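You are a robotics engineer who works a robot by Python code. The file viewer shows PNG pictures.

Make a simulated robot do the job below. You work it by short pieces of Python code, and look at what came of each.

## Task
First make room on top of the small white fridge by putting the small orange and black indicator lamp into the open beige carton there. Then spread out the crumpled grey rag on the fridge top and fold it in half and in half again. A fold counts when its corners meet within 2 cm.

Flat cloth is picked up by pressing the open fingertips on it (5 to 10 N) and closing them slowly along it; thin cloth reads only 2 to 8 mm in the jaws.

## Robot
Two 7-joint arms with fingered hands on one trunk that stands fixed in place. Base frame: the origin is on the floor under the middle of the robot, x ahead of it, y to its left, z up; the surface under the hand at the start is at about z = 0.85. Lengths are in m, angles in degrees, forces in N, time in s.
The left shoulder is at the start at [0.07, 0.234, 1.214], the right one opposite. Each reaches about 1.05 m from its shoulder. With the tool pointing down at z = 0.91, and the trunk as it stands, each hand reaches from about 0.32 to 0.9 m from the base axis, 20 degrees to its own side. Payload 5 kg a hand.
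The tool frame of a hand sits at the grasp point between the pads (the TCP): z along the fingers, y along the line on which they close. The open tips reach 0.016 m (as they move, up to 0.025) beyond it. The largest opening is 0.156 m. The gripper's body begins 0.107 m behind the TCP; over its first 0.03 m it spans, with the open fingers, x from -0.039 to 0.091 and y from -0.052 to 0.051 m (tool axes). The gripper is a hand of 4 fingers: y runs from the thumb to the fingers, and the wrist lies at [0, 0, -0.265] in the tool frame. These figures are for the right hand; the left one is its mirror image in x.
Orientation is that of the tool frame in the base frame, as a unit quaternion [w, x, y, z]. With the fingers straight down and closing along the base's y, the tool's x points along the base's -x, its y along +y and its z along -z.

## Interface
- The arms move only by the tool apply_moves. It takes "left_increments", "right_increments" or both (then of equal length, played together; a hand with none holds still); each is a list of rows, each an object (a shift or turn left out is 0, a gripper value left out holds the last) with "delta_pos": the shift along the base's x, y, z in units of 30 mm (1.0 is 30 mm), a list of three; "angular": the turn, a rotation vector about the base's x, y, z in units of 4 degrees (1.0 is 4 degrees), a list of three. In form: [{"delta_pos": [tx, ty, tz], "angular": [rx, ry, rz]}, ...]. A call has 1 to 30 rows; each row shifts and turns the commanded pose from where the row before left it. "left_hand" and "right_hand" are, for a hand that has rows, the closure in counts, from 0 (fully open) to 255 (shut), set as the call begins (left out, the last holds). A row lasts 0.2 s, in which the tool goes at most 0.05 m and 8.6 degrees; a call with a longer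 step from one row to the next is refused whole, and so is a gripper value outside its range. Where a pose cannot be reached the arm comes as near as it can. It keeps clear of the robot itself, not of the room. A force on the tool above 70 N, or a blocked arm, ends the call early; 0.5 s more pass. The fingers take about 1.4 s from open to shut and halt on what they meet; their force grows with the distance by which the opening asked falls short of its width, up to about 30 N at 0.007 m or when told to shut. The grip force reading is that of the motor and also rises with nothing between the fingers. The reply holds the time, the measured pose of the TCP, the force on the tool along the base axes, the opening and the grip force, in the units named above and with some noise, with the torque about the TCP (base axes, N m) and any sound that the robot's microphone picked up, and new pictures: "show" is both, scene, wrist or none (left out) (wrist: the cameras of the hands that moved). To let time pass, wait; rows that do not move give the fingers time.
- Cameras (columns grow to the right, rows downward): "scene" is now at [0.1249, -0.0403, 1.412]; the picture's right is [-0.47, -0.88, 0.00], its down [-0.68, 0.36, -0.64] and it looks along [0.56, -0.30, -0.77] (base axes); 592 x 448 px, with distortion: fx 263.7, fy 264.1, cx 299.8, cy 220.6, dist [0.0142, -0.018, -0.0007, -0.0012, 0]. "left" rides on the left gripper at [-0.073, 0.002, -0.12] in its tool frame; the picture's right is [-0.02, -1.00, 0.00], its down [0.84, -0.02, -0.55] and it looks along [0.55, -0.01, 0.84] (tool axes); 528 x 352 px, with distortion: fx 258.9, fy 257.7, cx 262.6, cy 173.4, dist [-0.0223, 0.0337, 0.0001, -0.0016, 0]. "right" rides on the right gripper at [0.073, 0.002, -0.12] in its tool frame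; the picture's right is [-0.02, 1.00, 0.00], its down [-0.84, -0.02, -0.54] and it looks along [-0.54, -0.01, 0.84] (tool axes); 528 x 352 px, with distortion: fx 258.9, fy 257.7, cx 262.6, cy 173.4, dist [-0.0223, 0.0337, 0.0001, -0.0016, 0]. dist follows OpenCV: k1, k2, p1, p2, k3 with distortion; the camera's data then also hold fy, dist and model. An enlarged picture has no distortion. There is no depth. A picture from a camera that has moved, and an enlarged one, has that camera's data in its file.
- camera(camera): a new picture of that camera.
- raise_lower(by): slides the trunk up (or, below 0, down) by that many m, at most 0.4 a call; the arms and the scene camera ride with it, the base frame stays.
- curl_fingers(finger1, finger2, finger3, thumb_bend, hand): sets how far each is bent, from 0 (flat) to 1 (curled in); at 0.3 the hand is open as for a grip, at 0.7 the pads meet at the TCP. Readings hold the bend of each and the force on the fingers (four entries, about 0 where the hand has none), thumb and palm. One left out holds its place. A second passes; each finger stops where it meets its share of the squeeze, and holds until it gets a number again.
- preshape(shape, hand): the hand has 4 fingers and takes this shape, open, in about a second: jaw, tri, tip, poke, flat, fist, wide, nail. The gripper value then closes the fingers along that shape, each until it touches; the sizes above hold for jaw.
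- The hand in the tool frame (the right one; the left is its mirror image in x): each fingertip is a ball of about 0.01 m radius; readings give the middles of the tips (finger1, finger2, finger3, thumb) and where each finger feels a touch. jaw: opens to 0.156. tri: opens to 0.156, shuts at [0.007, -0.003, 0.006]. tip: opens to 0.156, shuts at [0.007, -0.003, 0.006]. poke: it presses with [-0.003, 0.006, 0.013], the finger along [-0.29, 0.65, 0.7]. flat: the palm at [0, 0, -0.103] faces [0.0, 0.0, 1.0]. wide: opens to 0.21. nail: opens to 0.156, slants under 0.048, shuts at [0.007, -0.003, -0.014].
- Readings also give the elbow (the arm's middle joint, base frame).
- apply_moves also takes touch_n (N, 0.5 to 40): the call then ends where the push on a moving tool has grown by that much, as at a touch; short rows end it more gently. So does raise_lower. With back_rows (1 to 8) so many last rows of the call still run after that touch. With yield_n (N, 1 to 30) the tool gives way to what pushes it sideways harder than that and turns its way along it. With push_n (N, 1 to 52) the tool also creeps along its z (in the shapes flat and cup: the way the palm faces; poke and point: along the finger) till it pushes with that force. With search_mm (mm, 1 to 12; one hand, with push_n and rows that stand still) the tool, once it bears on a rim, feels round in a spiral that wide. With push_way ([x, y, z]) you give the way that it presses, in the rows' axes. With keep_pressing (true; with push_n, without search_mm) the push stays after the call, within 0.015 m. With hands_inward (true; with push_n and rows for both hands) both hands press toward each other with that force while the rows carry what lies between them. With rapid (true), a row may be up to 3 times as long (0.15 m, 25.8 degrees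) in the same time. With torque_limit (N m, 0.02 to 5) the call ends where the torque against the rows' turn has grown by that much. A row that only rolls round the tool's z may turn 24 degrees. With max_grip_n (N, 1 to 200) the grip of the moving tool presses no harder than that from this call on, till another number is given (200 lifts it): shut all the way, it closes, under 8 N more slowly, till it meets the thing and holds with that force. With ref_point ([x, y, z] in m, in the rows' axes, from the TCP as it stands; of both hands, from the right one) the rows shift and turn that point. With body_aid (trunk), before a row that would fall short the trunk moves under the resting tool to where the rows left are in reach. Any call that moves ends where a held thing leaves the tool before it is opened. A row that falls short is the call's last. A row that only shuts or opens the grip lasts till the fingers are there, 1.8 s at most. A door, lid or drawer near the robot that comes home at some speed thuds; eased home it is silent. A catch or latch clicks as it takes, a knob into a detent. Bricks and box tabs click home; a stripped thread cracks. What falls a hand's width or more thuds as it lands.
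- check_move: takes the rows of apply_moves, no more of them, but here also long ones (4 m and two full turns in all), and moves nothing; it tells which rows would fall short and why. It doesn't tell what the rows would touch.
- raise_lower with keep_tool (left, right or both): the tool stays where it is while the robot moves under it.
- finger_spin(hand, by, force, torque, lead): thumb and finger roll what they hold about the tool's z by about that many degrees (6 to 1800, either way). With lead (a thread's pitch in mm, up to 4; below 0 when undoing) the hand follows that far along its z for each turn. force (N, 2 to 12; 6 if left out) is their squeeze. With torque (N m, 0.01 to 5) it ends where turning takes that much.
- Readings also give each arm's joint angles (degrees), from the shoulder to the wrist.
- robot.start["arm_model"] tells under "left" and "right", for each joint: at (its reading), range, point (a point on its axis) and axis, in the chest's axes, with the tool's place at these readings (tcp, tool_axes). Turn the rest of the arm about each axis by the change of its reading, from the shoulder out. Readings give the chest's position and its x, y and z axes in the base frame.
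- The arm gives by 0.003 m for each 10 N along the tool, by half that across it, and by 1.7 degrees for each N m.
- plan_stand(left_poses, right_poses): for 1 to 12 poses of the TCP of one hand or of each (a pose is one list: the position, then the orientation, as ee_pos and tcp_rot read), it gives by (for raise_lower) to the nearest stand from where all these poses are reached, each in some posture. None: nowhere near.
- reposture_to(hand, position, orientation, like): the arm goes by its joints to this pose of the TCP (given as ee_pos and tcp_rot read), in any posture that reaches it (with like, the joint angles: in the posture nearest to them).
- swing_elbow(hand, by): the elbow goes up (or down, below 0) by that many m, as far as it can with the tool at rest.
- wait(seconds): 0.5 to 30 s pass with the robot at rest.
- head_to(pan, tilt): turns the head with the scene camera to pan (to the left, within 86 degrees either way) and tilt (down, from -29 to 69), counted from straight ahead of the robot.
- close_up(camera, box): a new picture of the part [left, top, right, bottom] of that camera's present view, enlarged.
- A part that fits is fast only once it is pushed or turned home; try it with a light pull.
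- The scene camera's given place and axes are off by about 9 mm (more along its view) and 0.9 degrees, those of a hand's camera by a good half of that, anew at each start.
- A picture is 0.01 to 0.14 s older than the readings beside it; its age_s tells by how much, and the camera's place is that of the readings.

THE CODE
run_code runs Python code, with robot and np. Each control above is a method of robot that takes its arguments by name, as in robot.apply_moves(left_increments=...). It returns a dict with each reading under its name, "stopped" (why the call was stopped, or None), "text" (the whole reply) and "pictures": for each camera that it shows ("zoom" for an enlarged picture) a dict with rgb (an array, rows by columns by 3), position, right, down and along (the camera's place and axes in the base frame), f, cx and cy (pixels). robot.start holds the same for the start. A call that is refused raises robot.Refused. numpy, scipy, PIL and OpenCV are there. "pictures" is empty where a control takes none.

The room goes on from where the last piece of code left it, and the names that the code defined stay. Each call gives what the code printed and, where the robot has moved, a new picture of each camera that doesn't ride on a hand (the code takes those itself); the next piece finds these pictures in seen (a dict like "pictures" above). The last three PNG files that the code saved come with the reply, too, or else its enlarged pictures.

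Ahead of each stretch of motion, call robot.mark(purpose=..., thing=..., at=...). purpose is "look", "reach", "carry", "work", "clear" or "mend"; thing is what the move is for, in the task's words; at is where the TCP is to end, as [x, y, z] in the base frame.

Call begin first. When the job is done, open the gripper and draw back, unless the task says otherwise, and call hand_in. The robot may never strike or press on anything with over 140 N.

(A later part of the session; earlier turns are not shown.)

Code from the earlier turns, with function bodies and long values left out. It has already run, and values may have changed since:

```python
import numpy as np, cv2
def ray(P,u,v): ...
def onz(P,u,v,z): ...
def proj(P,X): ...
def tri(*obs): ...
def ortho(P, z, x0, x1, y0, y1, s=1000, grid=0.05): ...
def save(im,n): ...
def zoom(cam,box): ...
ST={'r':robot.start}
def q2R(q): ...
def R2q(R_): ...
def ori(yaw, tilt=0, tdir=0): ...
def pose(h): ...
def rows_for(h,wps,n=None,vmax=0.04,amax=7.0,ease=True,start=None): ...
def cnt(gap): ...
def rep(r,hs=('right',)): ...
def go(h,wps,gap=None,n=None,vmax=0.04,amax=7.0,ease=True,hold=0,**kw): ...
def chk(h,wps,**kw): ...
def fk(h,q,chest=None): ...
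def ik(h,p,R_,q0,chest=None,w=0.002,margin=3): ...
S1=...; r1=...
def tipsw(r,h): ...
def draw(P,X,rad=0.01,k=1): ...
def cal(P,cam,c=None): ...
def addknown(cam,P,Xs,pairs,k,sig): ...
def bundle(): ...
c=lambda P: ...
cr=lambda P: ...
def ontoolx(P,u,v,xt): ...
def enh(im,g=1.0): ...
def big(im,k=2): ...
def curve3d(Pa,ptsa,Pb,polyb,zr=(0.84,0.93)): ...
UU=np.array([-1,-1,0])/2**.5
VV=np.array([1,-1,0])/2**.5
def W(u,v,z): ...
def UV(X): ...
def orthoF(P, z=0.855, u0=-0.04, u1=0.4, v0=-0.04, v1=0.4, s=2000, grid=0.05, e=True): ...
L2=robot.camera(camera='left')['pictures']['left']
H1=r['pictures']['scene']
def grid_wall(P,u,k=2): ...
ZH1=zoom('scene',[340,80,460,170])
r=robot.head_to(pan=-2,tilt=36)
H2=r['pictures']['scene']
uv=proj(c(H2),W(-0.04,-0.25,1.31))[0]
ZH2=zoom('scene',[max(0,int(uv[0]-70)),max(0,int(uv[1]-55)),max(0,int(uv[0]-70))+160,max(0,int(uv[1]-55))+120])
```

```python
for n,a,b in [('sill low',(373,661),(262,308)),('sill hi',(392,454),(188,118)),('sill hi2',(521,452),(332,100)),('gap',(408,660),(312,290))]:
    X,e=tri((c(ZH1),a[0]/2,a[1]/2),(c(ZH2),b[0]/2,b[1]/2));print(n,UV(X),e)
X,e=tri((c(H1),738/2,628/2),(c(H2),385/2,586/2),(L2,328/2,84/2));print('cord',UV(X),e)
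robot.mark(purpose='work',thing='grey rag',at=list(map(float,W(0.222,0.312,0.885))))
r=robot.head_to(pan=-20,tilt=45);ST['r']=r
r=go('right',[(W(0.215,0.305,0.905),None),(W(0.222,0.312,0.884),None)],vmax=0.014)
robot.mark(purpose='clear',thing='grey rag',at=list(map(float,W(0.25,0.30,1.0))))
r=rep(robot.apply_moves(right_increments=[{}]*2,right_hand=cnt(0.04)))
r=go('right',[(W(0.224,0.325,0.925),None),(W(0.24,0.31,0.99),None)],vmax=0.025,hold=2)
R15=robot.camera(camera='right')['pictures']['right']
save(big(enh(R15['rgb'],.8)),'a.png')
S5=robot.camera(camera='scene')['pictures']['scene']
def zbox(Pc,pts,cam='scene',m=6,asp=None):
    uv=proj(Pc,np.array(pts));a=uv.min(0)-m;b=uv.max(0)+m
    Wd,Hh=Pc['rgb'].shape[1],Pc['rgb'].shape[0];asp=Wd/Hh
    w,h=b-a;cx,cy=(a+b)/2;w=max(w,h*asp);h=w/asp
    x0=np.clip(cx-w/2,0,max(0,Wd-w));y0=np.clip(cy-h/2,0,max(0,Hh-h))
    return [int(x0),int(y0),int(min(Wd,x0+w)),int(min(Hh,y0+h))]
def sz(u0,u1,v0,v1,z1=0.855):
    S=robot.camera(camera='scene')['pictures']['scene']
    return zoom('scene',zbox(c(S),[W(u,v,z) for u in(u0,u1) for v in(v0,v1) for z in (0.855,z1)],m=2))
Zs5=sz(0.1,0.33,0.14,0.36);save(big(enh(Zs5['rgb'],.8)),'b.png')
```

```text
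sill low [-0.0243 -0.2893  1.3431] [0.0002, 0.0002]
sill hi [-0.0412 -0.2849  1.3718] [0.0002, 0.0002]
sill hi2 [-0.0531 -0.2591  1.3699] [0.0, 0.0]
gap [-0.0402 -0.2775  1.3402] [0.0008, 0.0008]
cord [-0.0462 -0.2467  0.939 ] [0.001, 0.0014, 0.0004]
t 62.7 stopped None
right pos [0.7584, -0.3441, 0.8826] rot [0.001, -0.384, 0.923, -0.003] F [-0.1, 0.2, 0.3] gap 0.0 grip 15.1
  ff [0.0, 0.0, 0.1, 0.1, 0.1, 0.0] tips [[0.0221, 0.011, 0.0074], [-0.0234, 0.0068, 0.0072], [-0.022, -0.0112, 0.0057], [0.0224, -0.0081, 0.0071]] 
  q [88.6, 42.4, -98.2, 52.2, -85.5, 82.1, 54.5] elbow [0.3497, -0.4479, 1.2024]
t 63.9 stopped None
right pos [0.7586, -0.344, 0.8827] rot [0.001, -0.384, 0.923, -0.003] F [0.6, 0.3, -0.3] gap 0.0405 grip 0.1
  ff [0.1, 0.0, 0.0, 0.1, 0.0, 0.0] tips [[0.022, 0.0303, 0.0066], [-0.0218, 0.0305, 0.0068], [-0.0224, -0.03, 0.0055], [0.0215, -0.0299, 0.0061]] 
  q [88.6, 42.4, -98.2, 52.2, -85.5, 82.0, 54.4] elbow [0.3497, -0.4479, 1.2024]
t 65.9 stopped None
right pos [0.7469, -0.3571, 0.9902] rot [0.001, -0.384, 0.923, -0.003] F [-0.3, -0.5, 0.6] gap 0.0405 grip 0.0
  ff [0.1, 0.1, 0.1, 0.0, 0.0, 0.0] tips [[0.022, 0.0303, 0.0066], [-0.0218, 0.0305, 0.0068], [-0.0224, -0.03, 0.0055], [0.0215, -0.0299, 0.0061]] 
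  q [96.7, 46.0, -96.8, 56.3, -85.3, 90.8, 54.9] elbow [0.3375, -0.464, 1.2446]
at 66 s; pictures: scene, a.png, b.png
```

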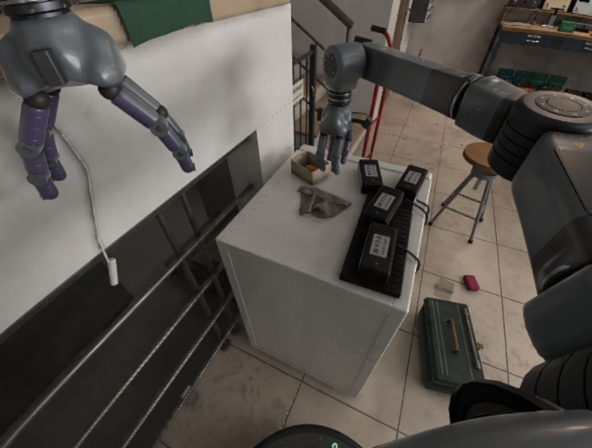

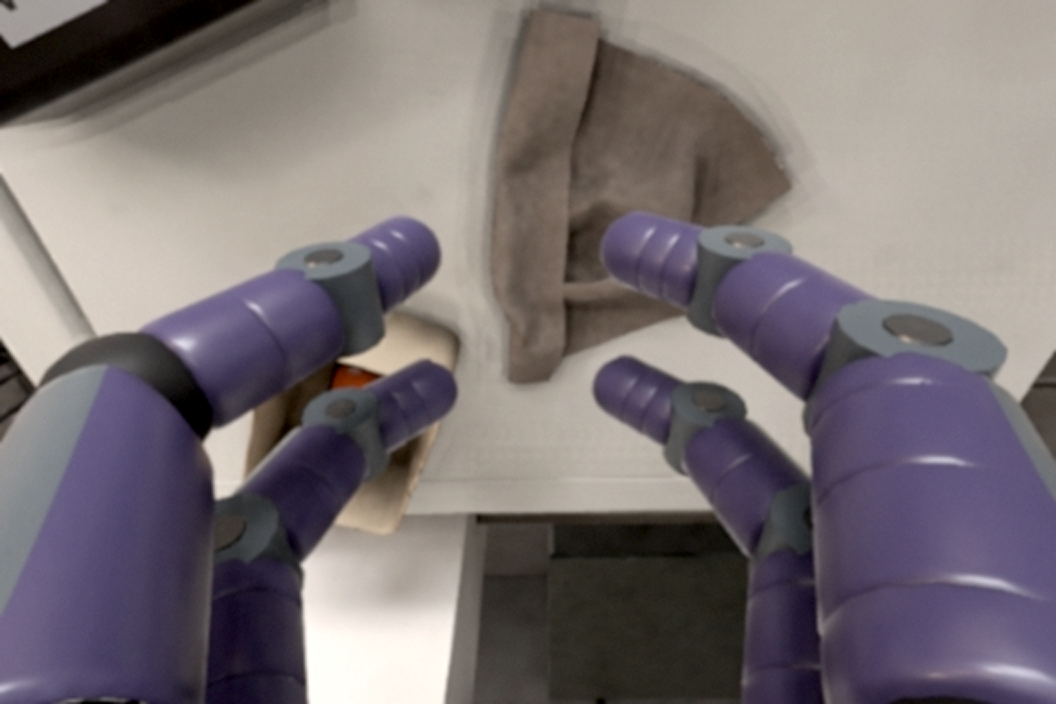

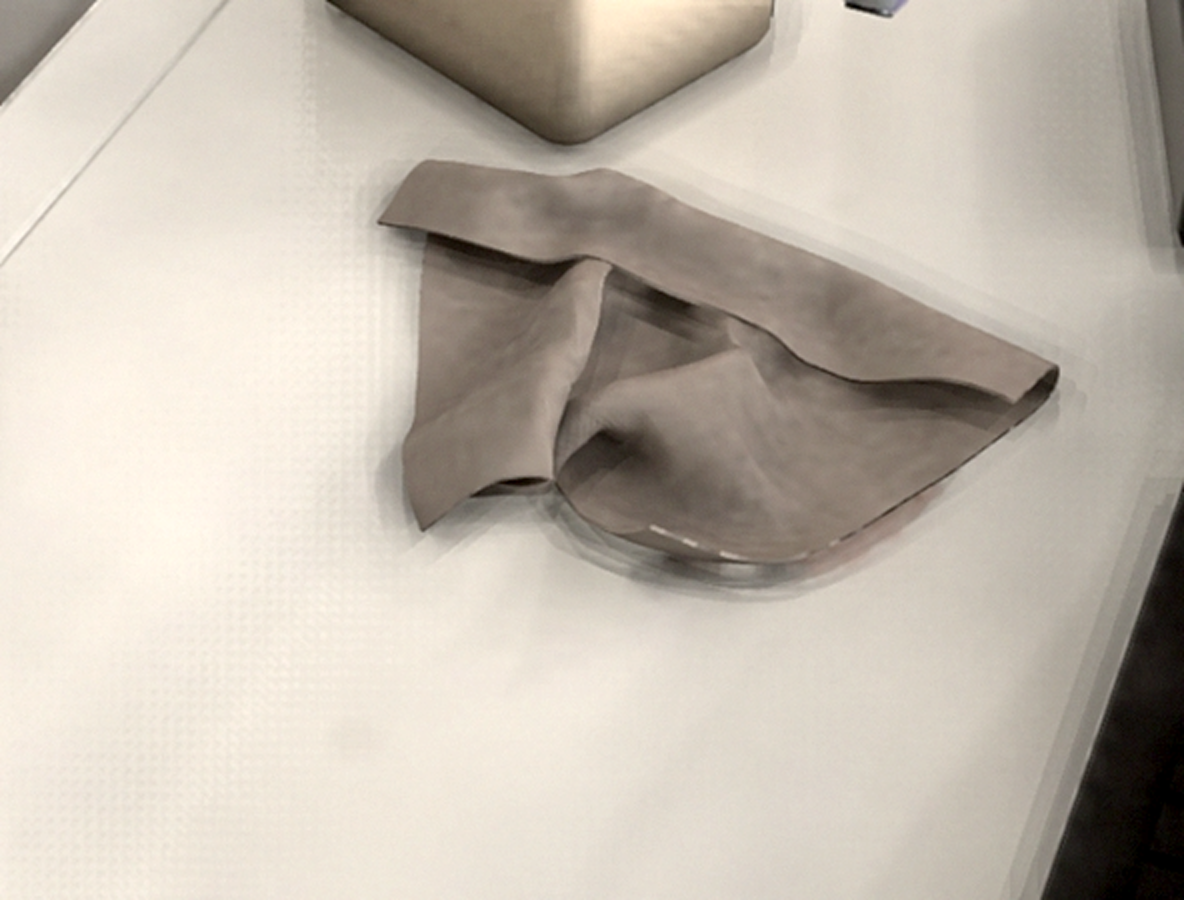

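```python
r15=ST['r']
def sph(im,P,X,rad,k=2,col=(0,255,0)):
    d=X-P['position'];n=d/np.linalg.norm(d);a=np.cross(n,[0,0,1]);a/=np.linalg.norm(a);b=np.cross(n,a)
    D=np.linalg.norm(d);rr=rad*np.sqrt(1-(rad/D)**2);cx=X-n*rad**2/D
    pts=np.array([cx+rr*(a*np.cos(t)+b*np.sin(t)) for t in np.linspace(0,2*np.pi,60)])
    cv2.polylines(im,[np.int32(proj(P,pts)*k)],True,col,1)
x,Q,pts,axs=fk('right',r1['right_joint angles'])
im=big(S1['rgb']).copy()
for i,rad in ((3,0.07),(3,0.09),(4,0.06),(5,0.06)): sph(im,c(S1),pts[i],rad)
save(im,'a.png')
x,Q,pts,axs=fk('right',r15['right_joint angles'])
im=big(S5['rgb']).copy()
for i,rad in ((3,0.07),(3,0.09),(4,0.06),(5,0.06)): sph(im,c(S5),pts[i],rad)
save(im,'b.png')
save(np.hstack([orthoF(c(Zs5),0.858,0.1,0.36,0.14,0.36,s=2300,grid=0.02),orthoF(cr(R15),0.858,0.1,0.36,0.14,0.36,s=2300,grid=0.02)]),'c.png')
```

```text
at 66 s; pictures: a.png, b.png, c.png
```

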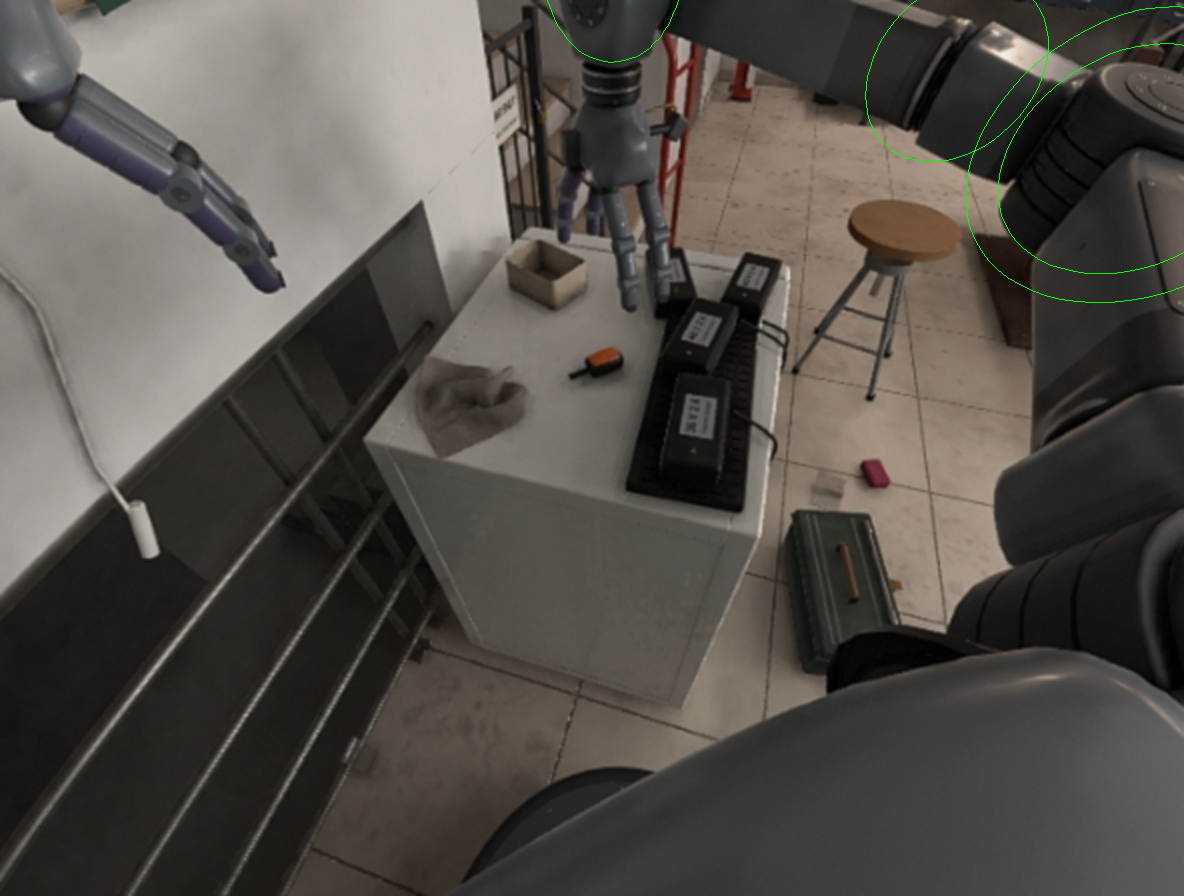

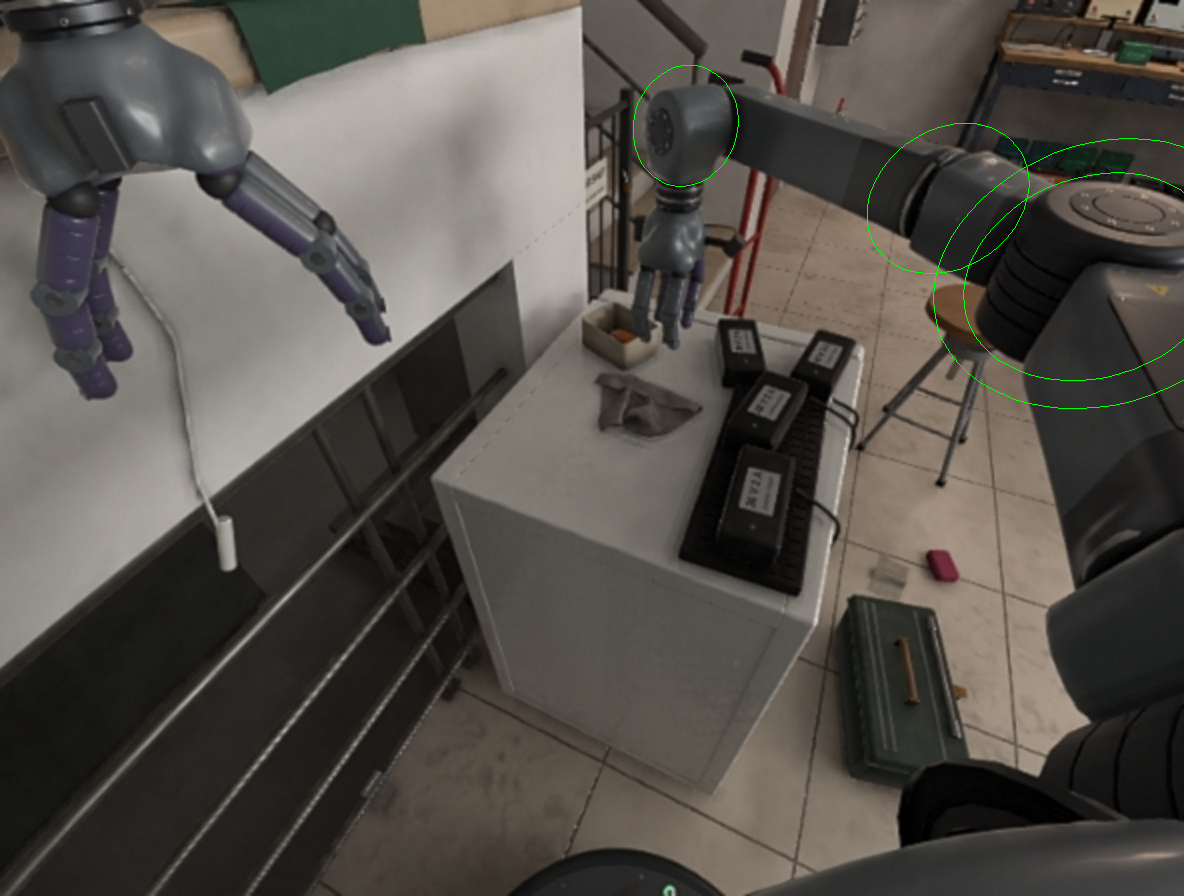

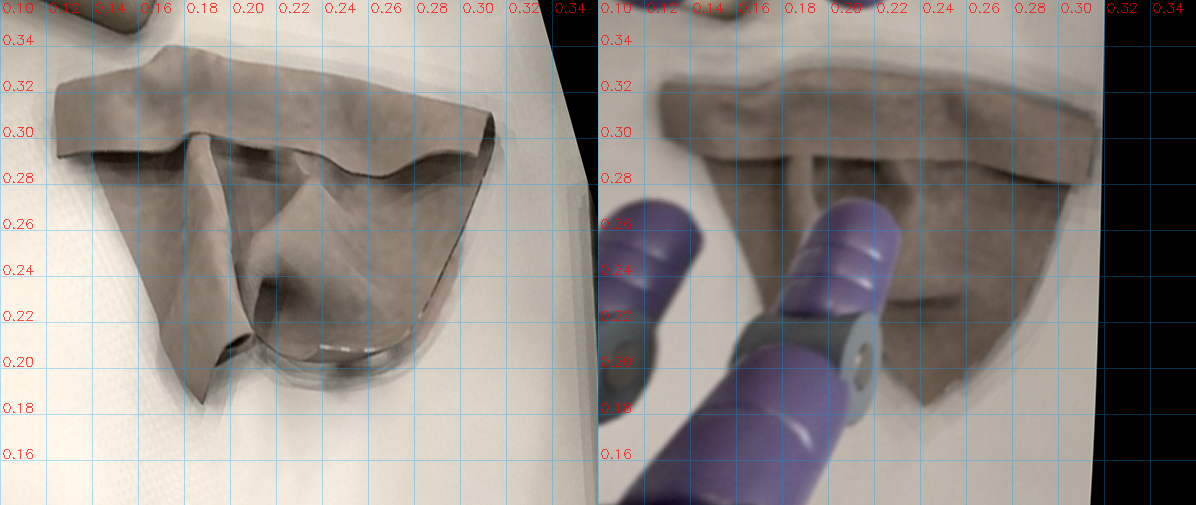

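```python
import time
X,e=tri((c(Zs5),652/2,527/2),(cr(R15),792/2,185/2));print('D',UV(X),e)
X,e=tri((c(Zs5),1013/2,402/2),(cr(R15),597/2,16/2));print('A',UV(X),e)
X,e=tri((c(Zs5),378/2,223/2),(cr(R15),548/2,380/2));print('B',UV(X),e)
pp=W(0.212,0.238,0.868)
wps=[(W(0.222,0.26,0.955),ori(105)),(pp+[0,0,0.05],ori(135))]
t=chk('right',wps+[(pp,None),(W(0.18,0.10,0.868),None)])
if 'short' not in t['text']:
    robot.mark(purpose='reach',thing='grey rag',at=list(map(float,pp)))
    r=go('right',wps,gap=0.05,vmax=0.03,amax=8)
    R16=robot.camera(camera='right')['pictures']['right'];r16=r
    T2=tipsw(r,'right');T2[:,2]=0.857;print(UV(T2))
    save(draw(cr({**R16,'rgb':enh(R16['rgb'],.8)}),T2,rad=0.004,k=2),'a.png')
    Zs6=sz(0.1,0.33,0.14,0.36);save(draw(c({**Zs6,'rgb':enh(Zs6['rgb'],.8)}),T2,rad=0.004,k=2),'b.png')
```

```text
D [0.2469 0.1915 0.8754] [0.0008, 0.0008]
A [0.3115 0.2812 0.8677] [0.0018, 0.0018]
B [0.1219 0.2997 0.8502] [0.0004, 0.0004]
20 every row is in reach
right fingertips at the last pose, as now bent (base frame): [[0.634, -0.202, 0.863], [0.603, -0.171, 0.863], [0.645, -0.128, 0.863], [0.677, -0.159, 0.862]]
t 68.7 stopped None
right pos [0.7138, -0.2845, 0.9169] rot [0.003, 0.923, -0.384, -0.003] F [0.1, 0.0, -0.4] gap 0.0502 grip 0.0
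  ff [0.0, 0.0, 0.0, 0.0, 0.1, 0.0] tips [[0.0216, 0.0348, 0.0061], [-0.0223, 0.0349, 0.0051], [-0.0218, -0.0345, 0.006], [0.022, -0.0347, 0.0062]] 
  q [92.6, 46.7, -98.7, 67.9, -85.8, 84.9, -24.1] elbow [0.3333, -0.4646, 1.223]
[[0.247  0.258  0.857 ]
 [0.2469 0.2141 0.857 ]
 [0.1775 0.2148 0.857 ]
 [0.1775 0.2586 0.857 ]]
at 69 s; pictures: scene, a.png, b.png
```

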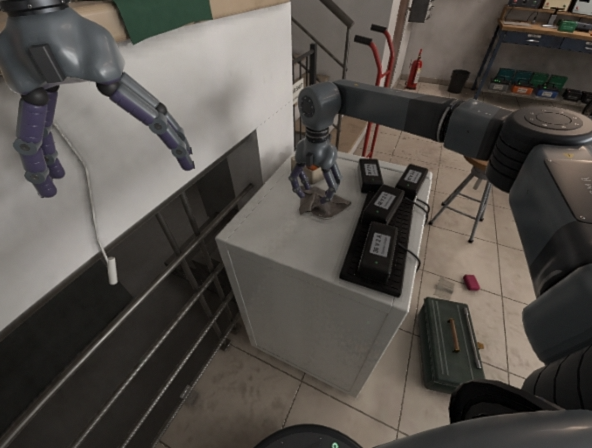

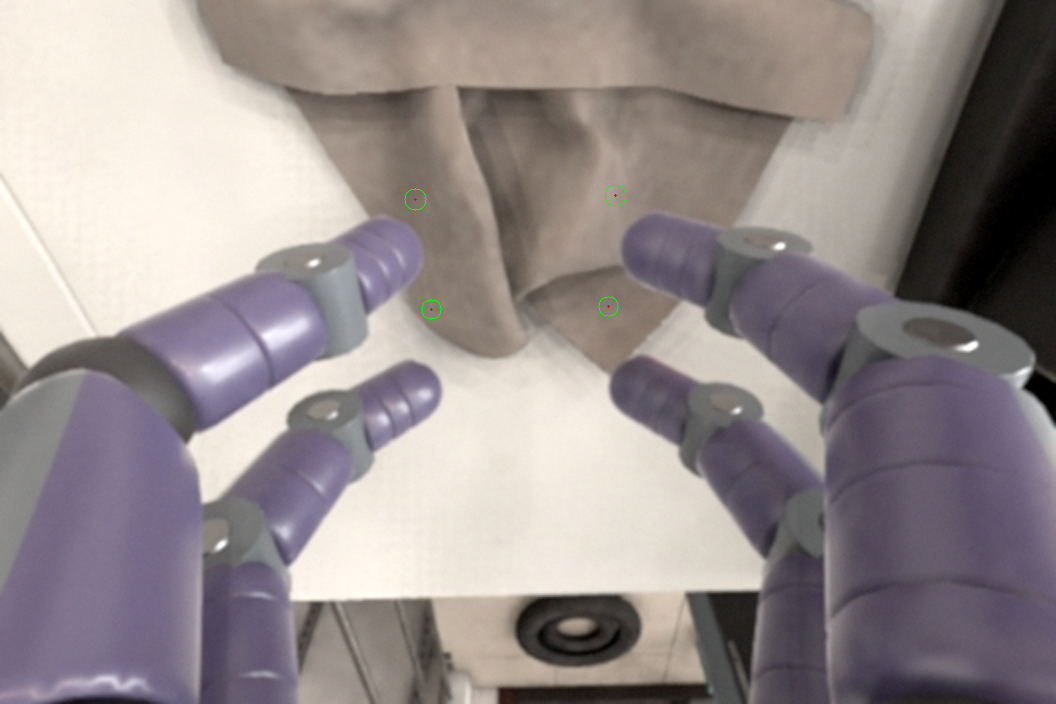

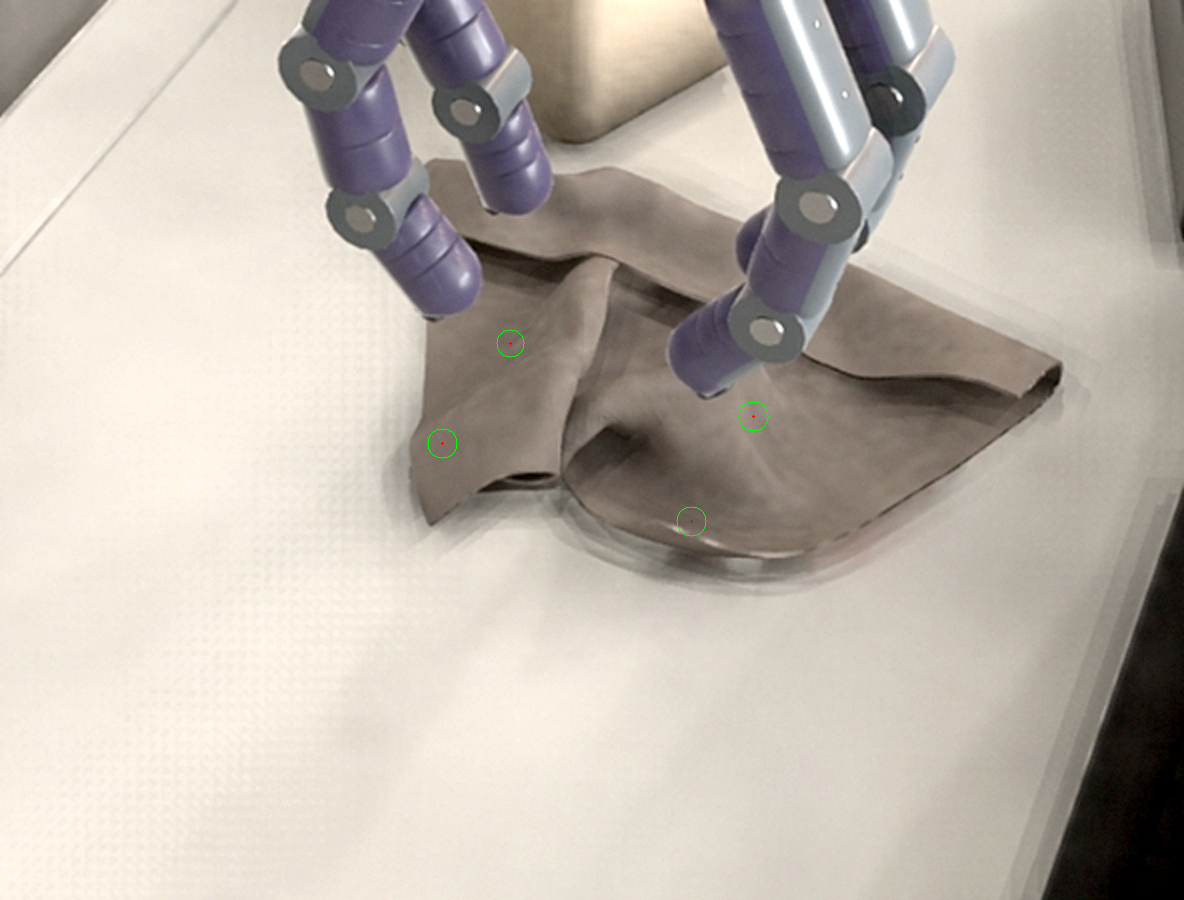

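```python
robot.mark(purpose='work',thing='grey rag',at=list(map(float,pp)))
r=go('right',[(W(0.212,0.240,0.880),ori(135))],vmax=0.015)
r=go('right',[(W(0.212,0.240,0.864),ori(135))],vmax=0.006,touch_n=2.5)
r=rep(robot.apply_moves(right_increments=[{}]*2,push_n=4))
d=list(map(float,(-VV*0.006-UU*0.001)/0.03))
r=rep(robot.apply_moves(right_increments=[{'delta_pos':d}]*5,push_n=4,right_hand=cnt(0.112)))
print(r.get('right_mean force'),r.get('right_touch'))
R17=robot.camera(camera='right')['pictures']['right'];r17=r
save(big(enh(R17['rgb'],.8)),'a.png')
Zs6=sz(0.08,0.33,0.12,0.36);save(big(enh(Zs6['rgb'],.8)),'b.png')
```

```text
t 70.0 stopped None
right pos [0.7155, -0.2861, 0.8807] rot [-0.001, 0.925, -0.38, 0.001] F [-0.4, 0.0, -0.4] gap 0.0502 grip 0.2
  ff [0.0, 0.0, 0.1, 0.1, 0.0, 0.0] tips [[0.0216, 0.0348, 0.0061], [-0.0223, 0.0349, 0.0051], [-0.0218, -0.0345, 0.006], [0.022, -0.0347, 0.0062]] 
  q [89.6, 46.4, -99.0, 67.0, -86.6, 81.1, -24.9] elbow [0.3361, -0.465, 1.2078]
t 71.6 stopped stopped in row 5 (right hand): the force on the tool changed by as much as was asked; the commanded pose now lies on the row's line, as far along as the tool got
right pos [0.717, -0.2876, 0.8687] rot [-0.001, 0.923, -0.384, 0.0] F [-0.6, -0.2, 0.8] gap 0.0503 grip 0.1
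  ff [0.0, 0.1, 0.0, 0.0, 0.0, 0.1] tips [[0.0216, 0.0348, 0.0061], [-0.0224, 0.0343, 0.006], [-0.0226, -0.033, 0.0059], [0.022, -0.0347, 0.0062]] 
  q [88.4, 45.9, -99.0, 66.1, -86.8, 80.1, -24.9] elbow [0.3381, -0.4673, 1.2]
t 72.3 stopped None
right pos [0.7166, -0.2874, 0.8686] rot [-0.003, 0.923, -0.384, 0.003] F [0.5, 0.1, 4.6] gap 0.05 grip 0.1
  ff [0.1, 0.1, 0.0, 0.0, 0.0, 0.1] tips [[0.0216, 0.0348, 0.0061], [-0.0224, 0.0343, 0.006], [-0.0226, -0.033, 0.0059], [0.022, -0.0347, 0.0062]] 
  q [88.4, 46.1, -99.0, 66.2, -86.8, 79.9, -24.8] elbow [0.3381, -0.4673, 1.2]
t 73.8 stopped None
right pos [0.7018, -0.2643, 0.8695] rot [0.0, 0.923, -0.384, 0.001] F [0.0, 0.3, 7.9] gap 0.0939 grip 0.0
  ff [0.0, 0.0, 0.1, 0.0, 0.0, 0.0] tips [[0.0226, 0.0491, 0.0082], [-0.0225, 0.0482, 0.0082], [-0.0209, -0.0497, 0.0068], [0.0222, -0.0474, 0.007]] 
  q [88.7, 46.6, -99.0, 71.0, -87.6, 80.2, -20.6] elbow [0.3336, -0.465, 1.2033]
None None
at 74 s; pictures: scene, a.png, b.png
```

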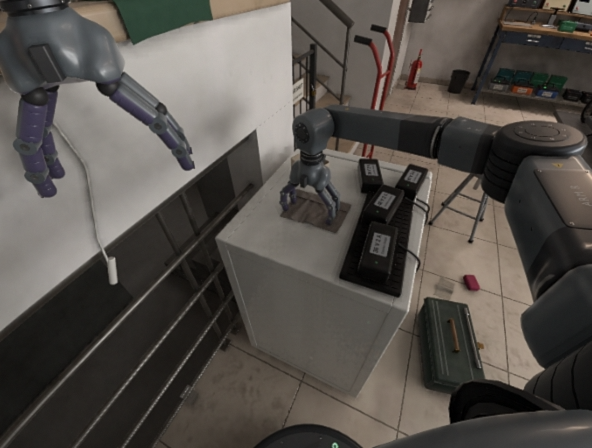

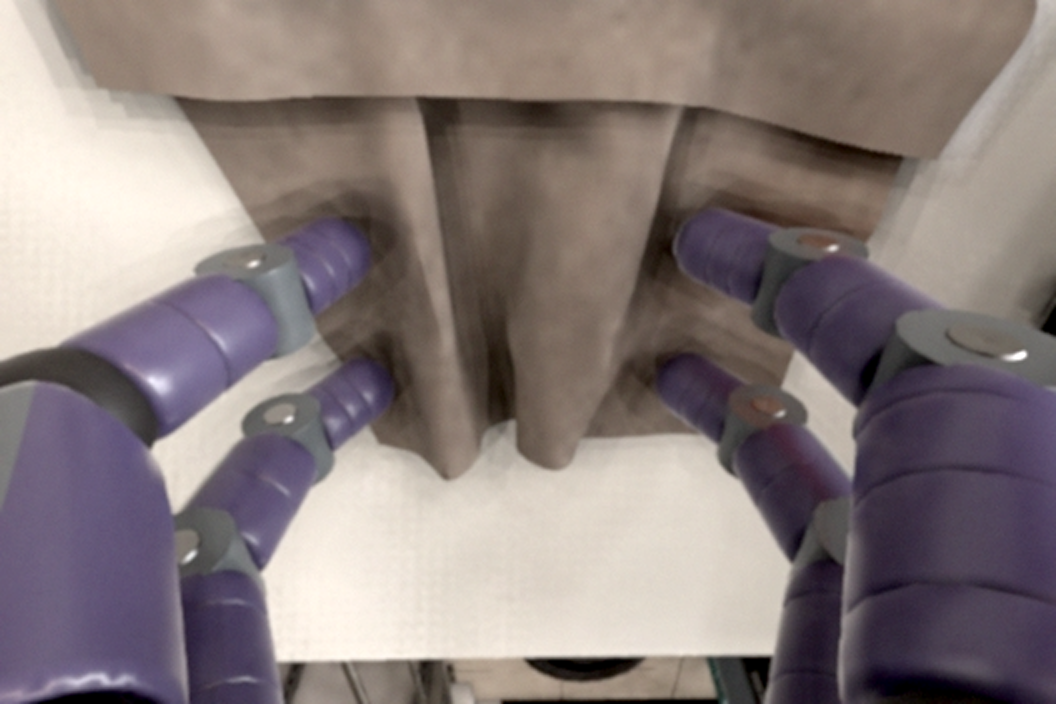

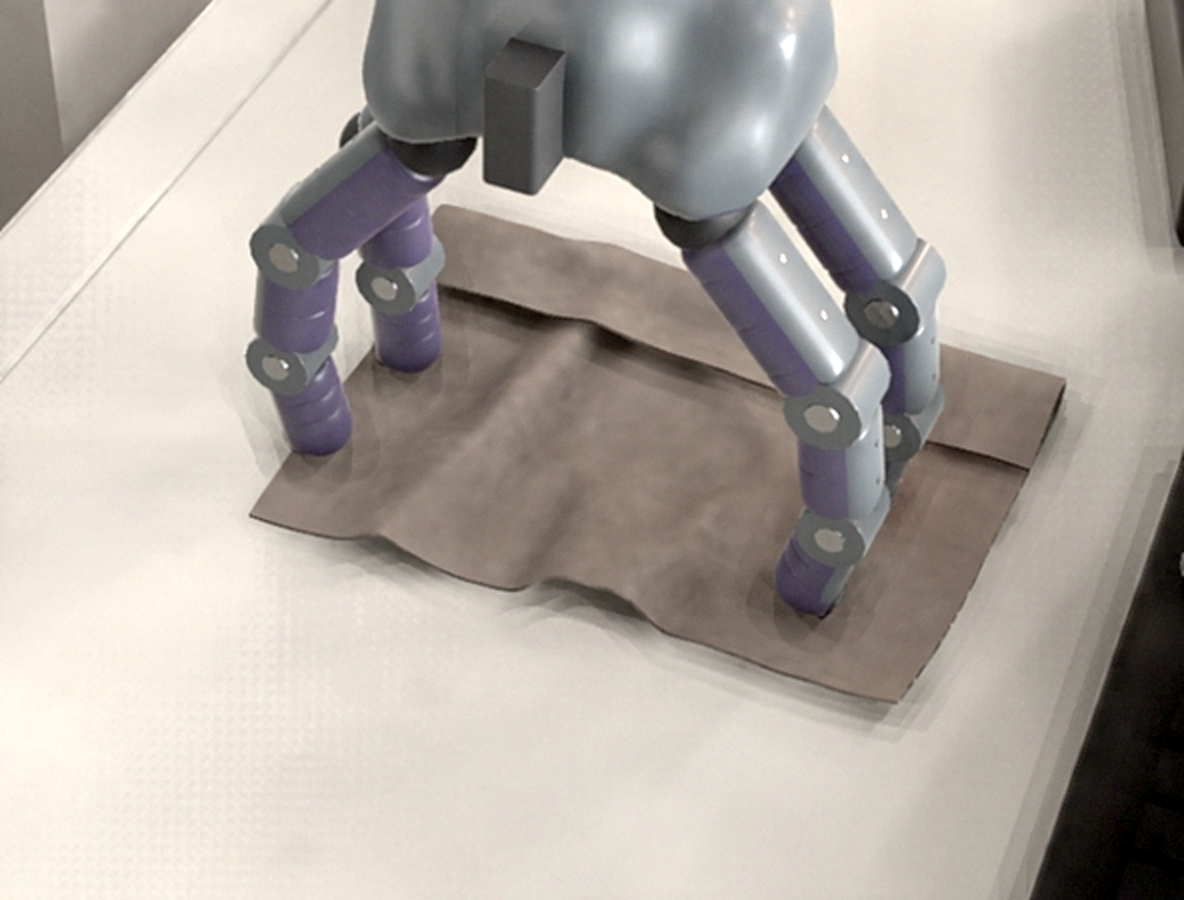

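```python
cn={n:UV(onz(c(Zs6),u/2,v/2,0.854)) for n,(u,v) in dict(C=(250,516),D=(898,702),Af=(1064,382),Bf=(442,207),A=(1028,470)).items()}
for n in cn: print(n,cn[n])
print(np.linalg.norm(cn['C']-cn['D']),np.degrees(np.arctan2(*(cn['D']-cn['C'])[[1,0]])))
mid=(cn['C']+cn['D'])/2;du,dv=0.182-mid[0],0.04-mid[1];print(du,dv)
p0,Q0=pose('right');tg=p0+UU*du+VV*dv
robot.mark(purpose='work',thing='grey rag',at=list(map(float,tg)))
r=go('right',[(tg,Q0)],gap=0.121,vmax=0.016,push_n=4)
Zs6=sz(0.05,0.32,0.0,0.26);save(big(enh(Zs6['rgb'],.8)),'b.png')
R17=robot.camera(camera='right')['pictures']['right'];r17=r
save(big(enh(R17['rgb'],.8)),'a.png')
```

```text
C [0.1293 0.1553 0.854 ]
D [0.3141 0.1632 0.854 ]
Af [0.3161 0.3023 0.854 ]
Bf [0.1183 0.302  0.854 ]
A [0.318 0.262 0.854]
0.18498110614788646 2.4306505043394906
-0.039724904814272155 -0.11926235583939651
t 76.8 stopped None
right pos [0.6446, -0.1523, 0.8664] rot [0.0, 0.923, -0.384, 0.0] F [0.8, -0.6, 4.6] gap 0.1206 grip 0.1
  ff [0.0, 0.0, 0.1, 0.0, 0.0, 0.0] tips [[0.0222, 0.0715, 0.0059], [-0.0223, 0.0695, 0.0054], [-0.0221, -0.07, 0.0058], [0.0228, -0.0698, 0.0063]] 
  q [88.4, 42.7, -98.5, 83.0, -90.0, 80.4, -4.5] elbow [0.3513, -0.4464, 1.2011]
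at 77 s; pictures: scene, b.png, a.png
```

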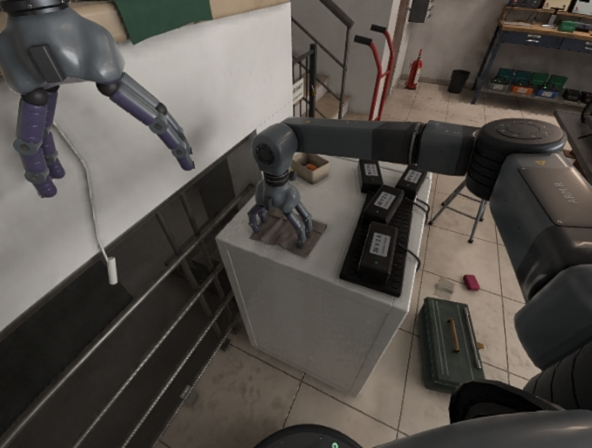

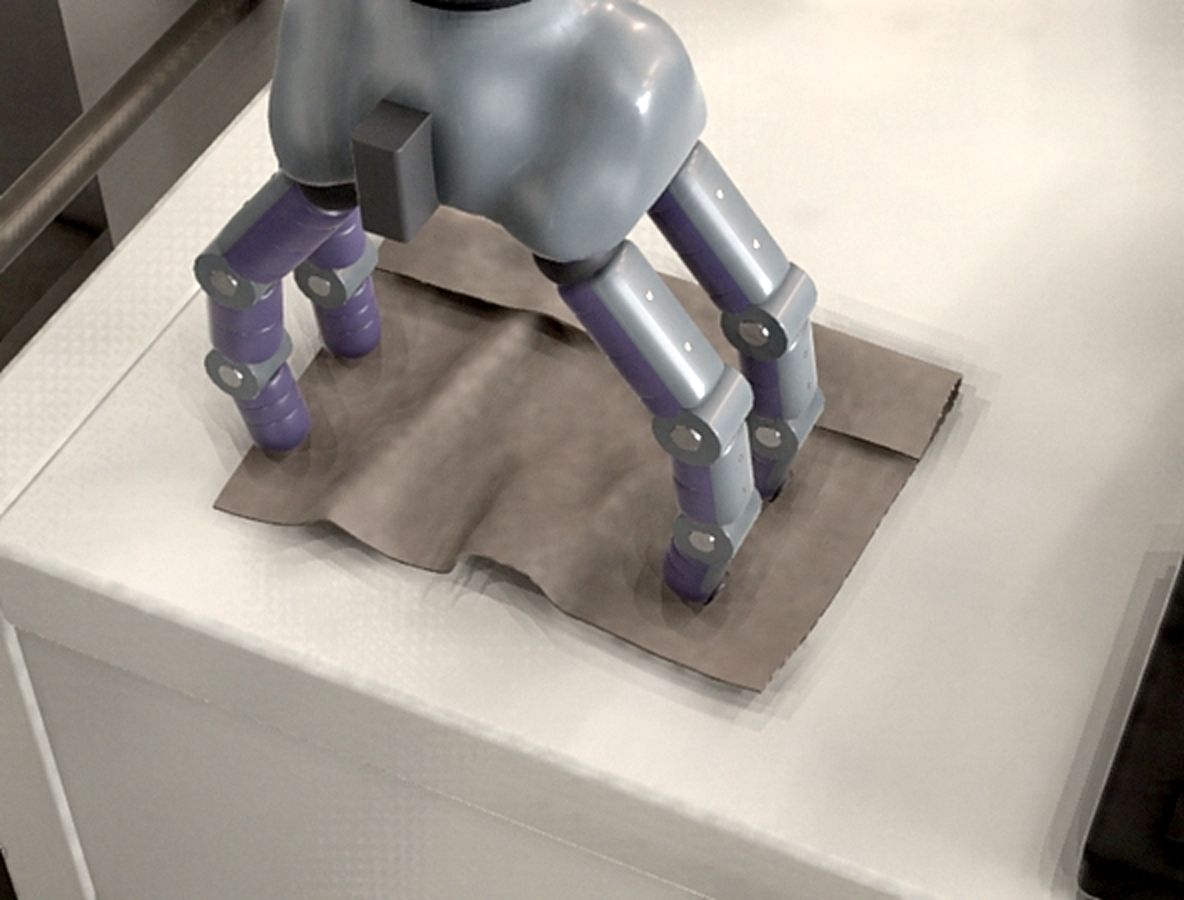

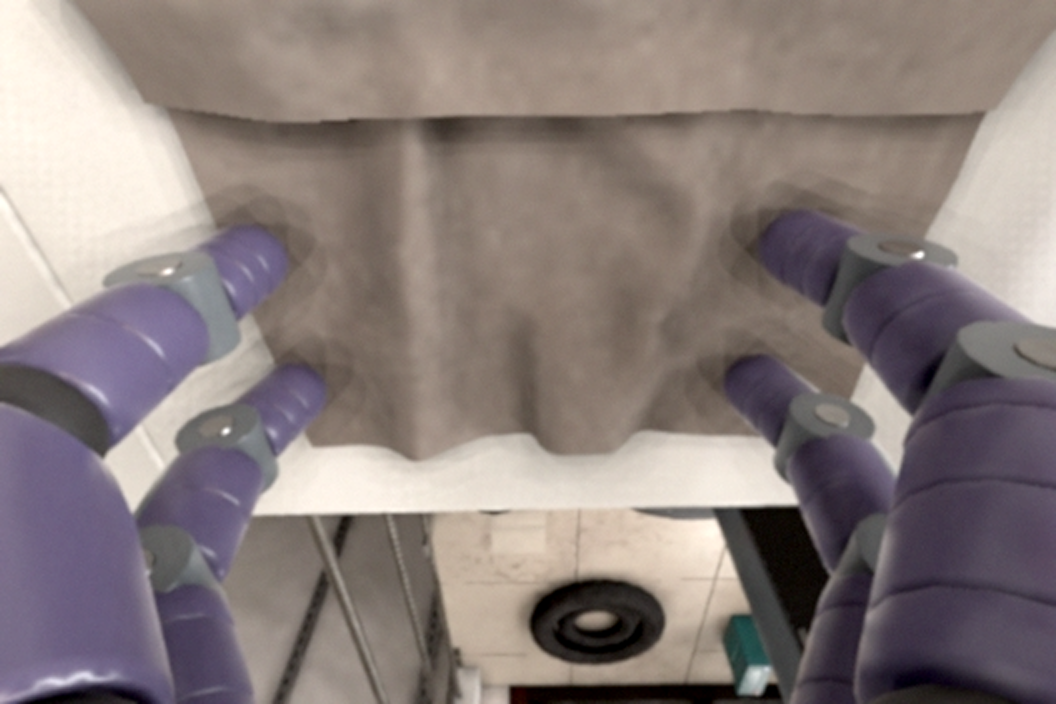

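```python
robot.mark(purpose='work',thing='grey rag',at=list(map(float,pose('right')[0])))
r=rep(robot.apply_moves(right_increments=[{}]*3,push_n=4,right_hand=cnt(0.134)))
Zs6=sz(0.05,0.32,0.0,0.26);save(big(enh(Zs6['rgb'],.8)),'a.png')
save(orthoF(c(Zs6),0.854,0.04,0.32,0.0,0.24,s=3000,grid=0.02),'b.png')
R17=robot.camera(camera='right')['pictures']['right'];r17=r
save(orthoF(cr(R17),0.854,0.04,0.32,0.0,0.24,s=3000,grid=0.02),'c.png')
```

```text
t 78.3 stopped None
right pos [0.6447, -0.1508, 0.8677] rot [0.001, 0.923, -0.384, 0.0] F [-0.1, -0.9, 9.8] gap 0.1311 grip 7.2
  ff [0.1, 0.0, 0.1, 0.1, 0.0, 0.1] tips [[0.0223, 0.0661, 0.0083], [-0.0216, 0.0705, 0.008], [-0.0216, -0.0671, 0.0094], [0.0226, -0.0676, 0.0082]] 
  q [88.5, 42.6, -98.5, 82.9, -90.0, 80.6, -4.4] elbow [0.3509, -0.4453, 1.2015]
at 79 s; pictures: scene, a.png, b.png, c.png
```

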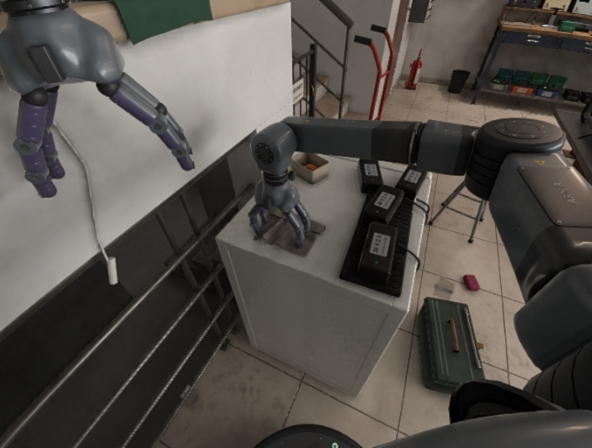

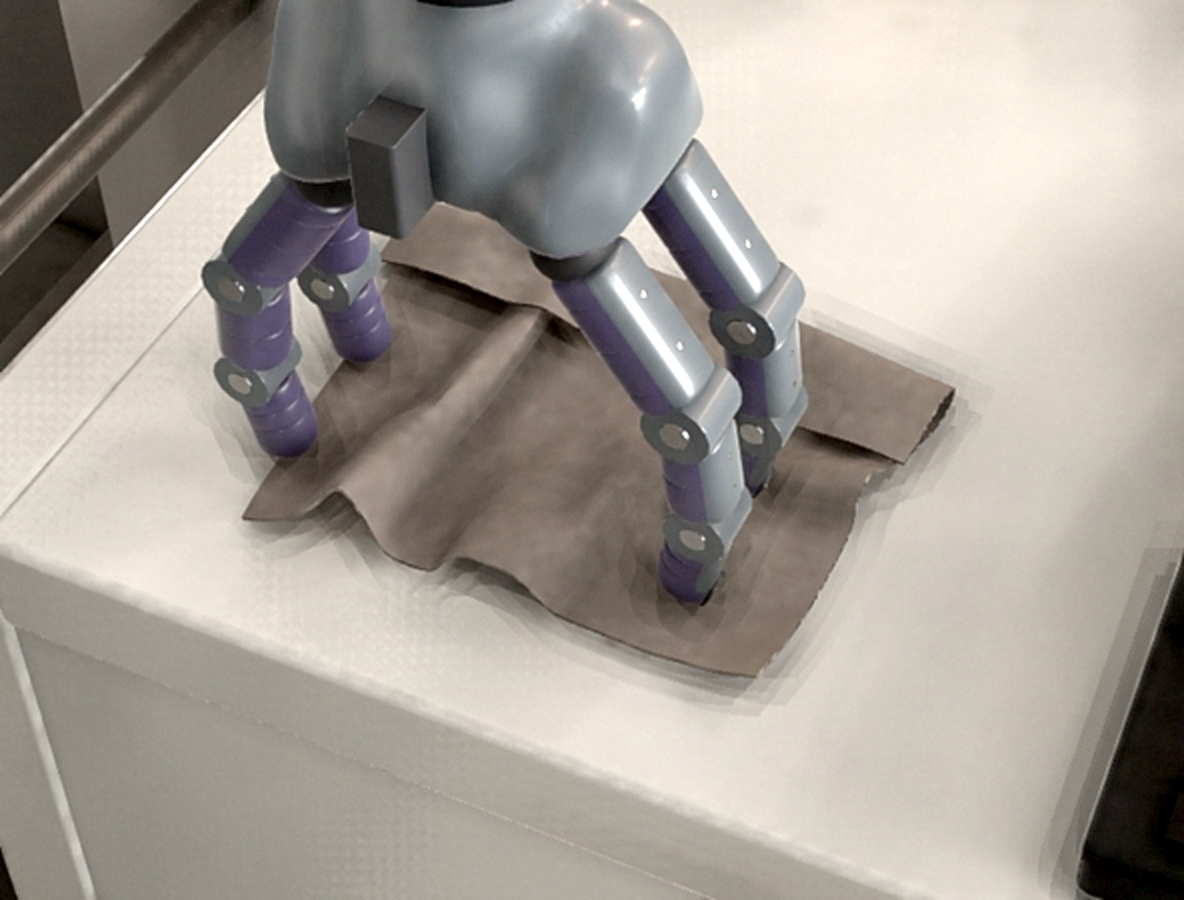

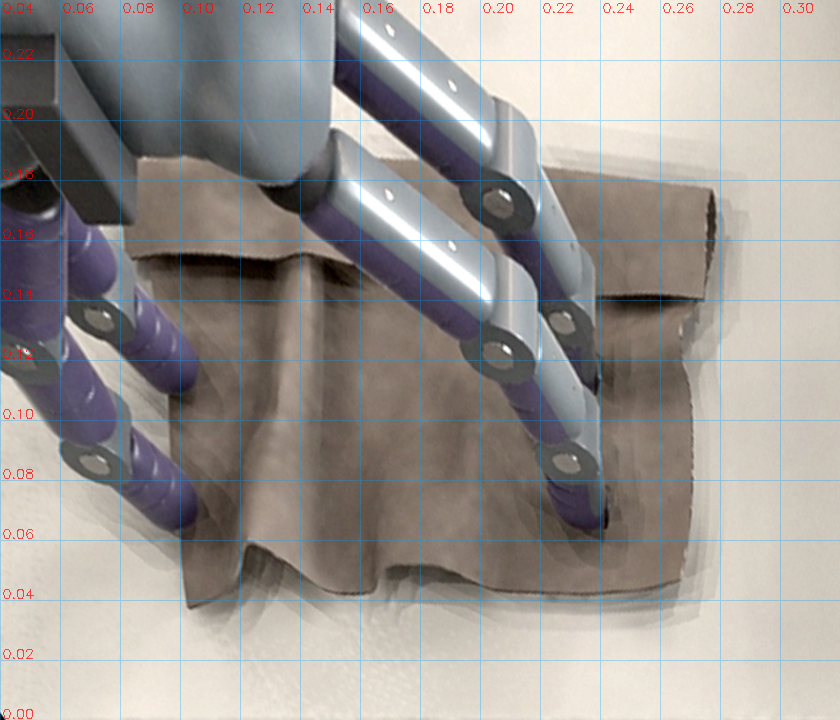

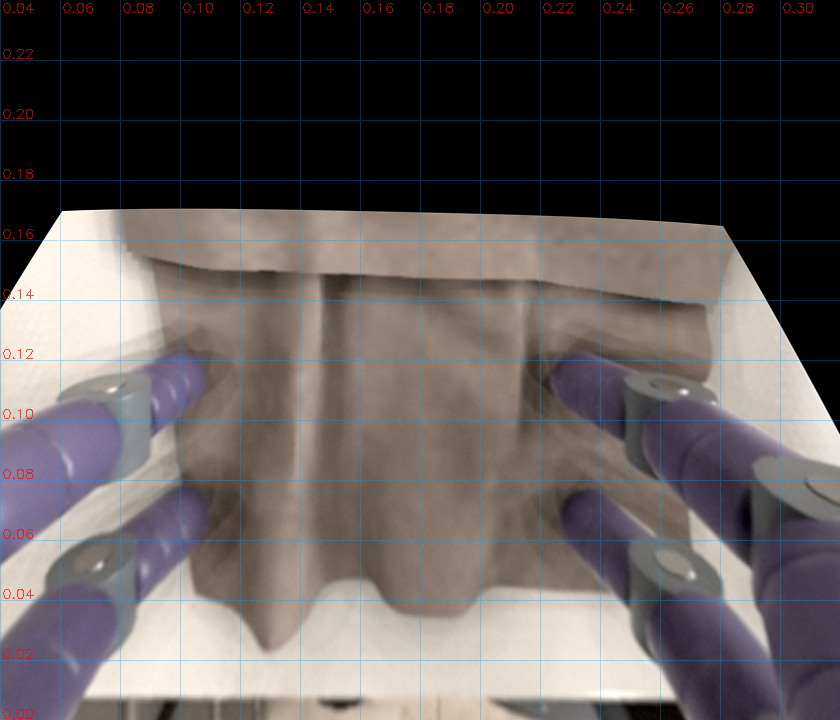

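```python
print(r['text'])
r=rep(robot.apply_moves(right_increments=[{}]*5,push_n=2))
print(r['right_bend'],r.get('right_mean force'))
Zs6=sz(0.05,0.32,0.0,0.26);save(big(enh(Zs6['rgb'],.8)),'a.png')
```

```text
t: 78.3
left_ee_pos: [0.5228, 0.1039, 1.2169]
left_tcp_rot: [0.001, 0.0, 1.0, 0.0]
left_force: [-0.3, 0.1, 0.2]
left_mean force: [0.38, -0.11, 0.0]
left_ft_torque: [0.0, -0.03, 0.0]
left_finger_gap: 0.1557
left_finger_force: 0.2
left_shape: jaw
left_bend: [0.3, 0.3, 0.3, 0.3]
left_finger forces: [0.1, 0.0, 0.0, 0.1, 0.1, 0.0]
left_fingertips: [[-0.0224, 0.0878, 0.0057], [0.0219, 0.0882, 0.0064], [0.0221, -0.0882, 0.0057], [-0.0223, -0.0874, 0.0059]]
left_joint angles: [-26.1, 146.6, 43.7, 96.1, -41.5, 86.7, -50.7]
left_elbow: [0.2255, 0.406, 1.4796]
right_ee_pos: [0.6447, -0.1508, 0.8677]
right_tcp_rot: [0.001, 0.923, -0.384, 0.0]
right_force: [-0.1, -0.9, 9.8]
right_mean force: [-0.07, 0.08, 4.77]
right_ft_torque: [-0.22, 0.21, -0.01]
right_finger_gap: 0.1311
right_finger_force: 7.2
right_shape: jaw
right_bend: [0.41, 0.39, 0.4, 0.36]
right_finger forces: [0.1, 0.0, 0.1, 0.1, 0.0, 0.1]
right_fingertips: [[0.0223, 0.0661, 0.0083], [-0.0216, 0.0705, 0.008], [-0.0216, -0.0671, 0.0094], [0.0226, -0.0676, 0.0082]]
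right_joint angles: [88.5, 42.6, -98.5, 82.9, -90.0, 80.6, -4.4]
right_elbow: [0.3509, -0.4453, 1.2015]
right joints allow a turn about the tool's z of: [170.0, -160.0]
trunk travel left (down, up): [-0.601, 0.339]
chest position: [-0.0018, -0.0013, 1.2157]
chest axes: [[1.0, -0.0001, 0.0008], [0.0001, 1.0, -0.0001], [-0.0008, 0.0001, 1.0]]
head pan, tilt: [-20.1, 45.0]
t 79.9 stopped None
right pos [0.6436, -0.1505, 0.8679] rot [0.001, 0.923, -0.384, 0.0] F [-0.2, 0.8, 3.0] gap 0.1122 grip 0.5
  ff [0.0, 0.0, 0.0, 0.0, 0.0, 0.0] tips [[0.0227, 0.0636, 0.0065], [-0.0226, 0.0655, 0.0065], [-0.0215, -0.0651, 0.0069], [0.0226, -0.0635, 0.0072]] 
  q [88.5, 42.7, -98.4, 83.1, -90.0, 80.5, -4.3] elbow [0.3487, -0.4501, 1.2021]
[0.42, 0.41, 0.41, 0.42] [0.19, 0.16, 2.78]
at 80 s; pictures: scene, a.png
```

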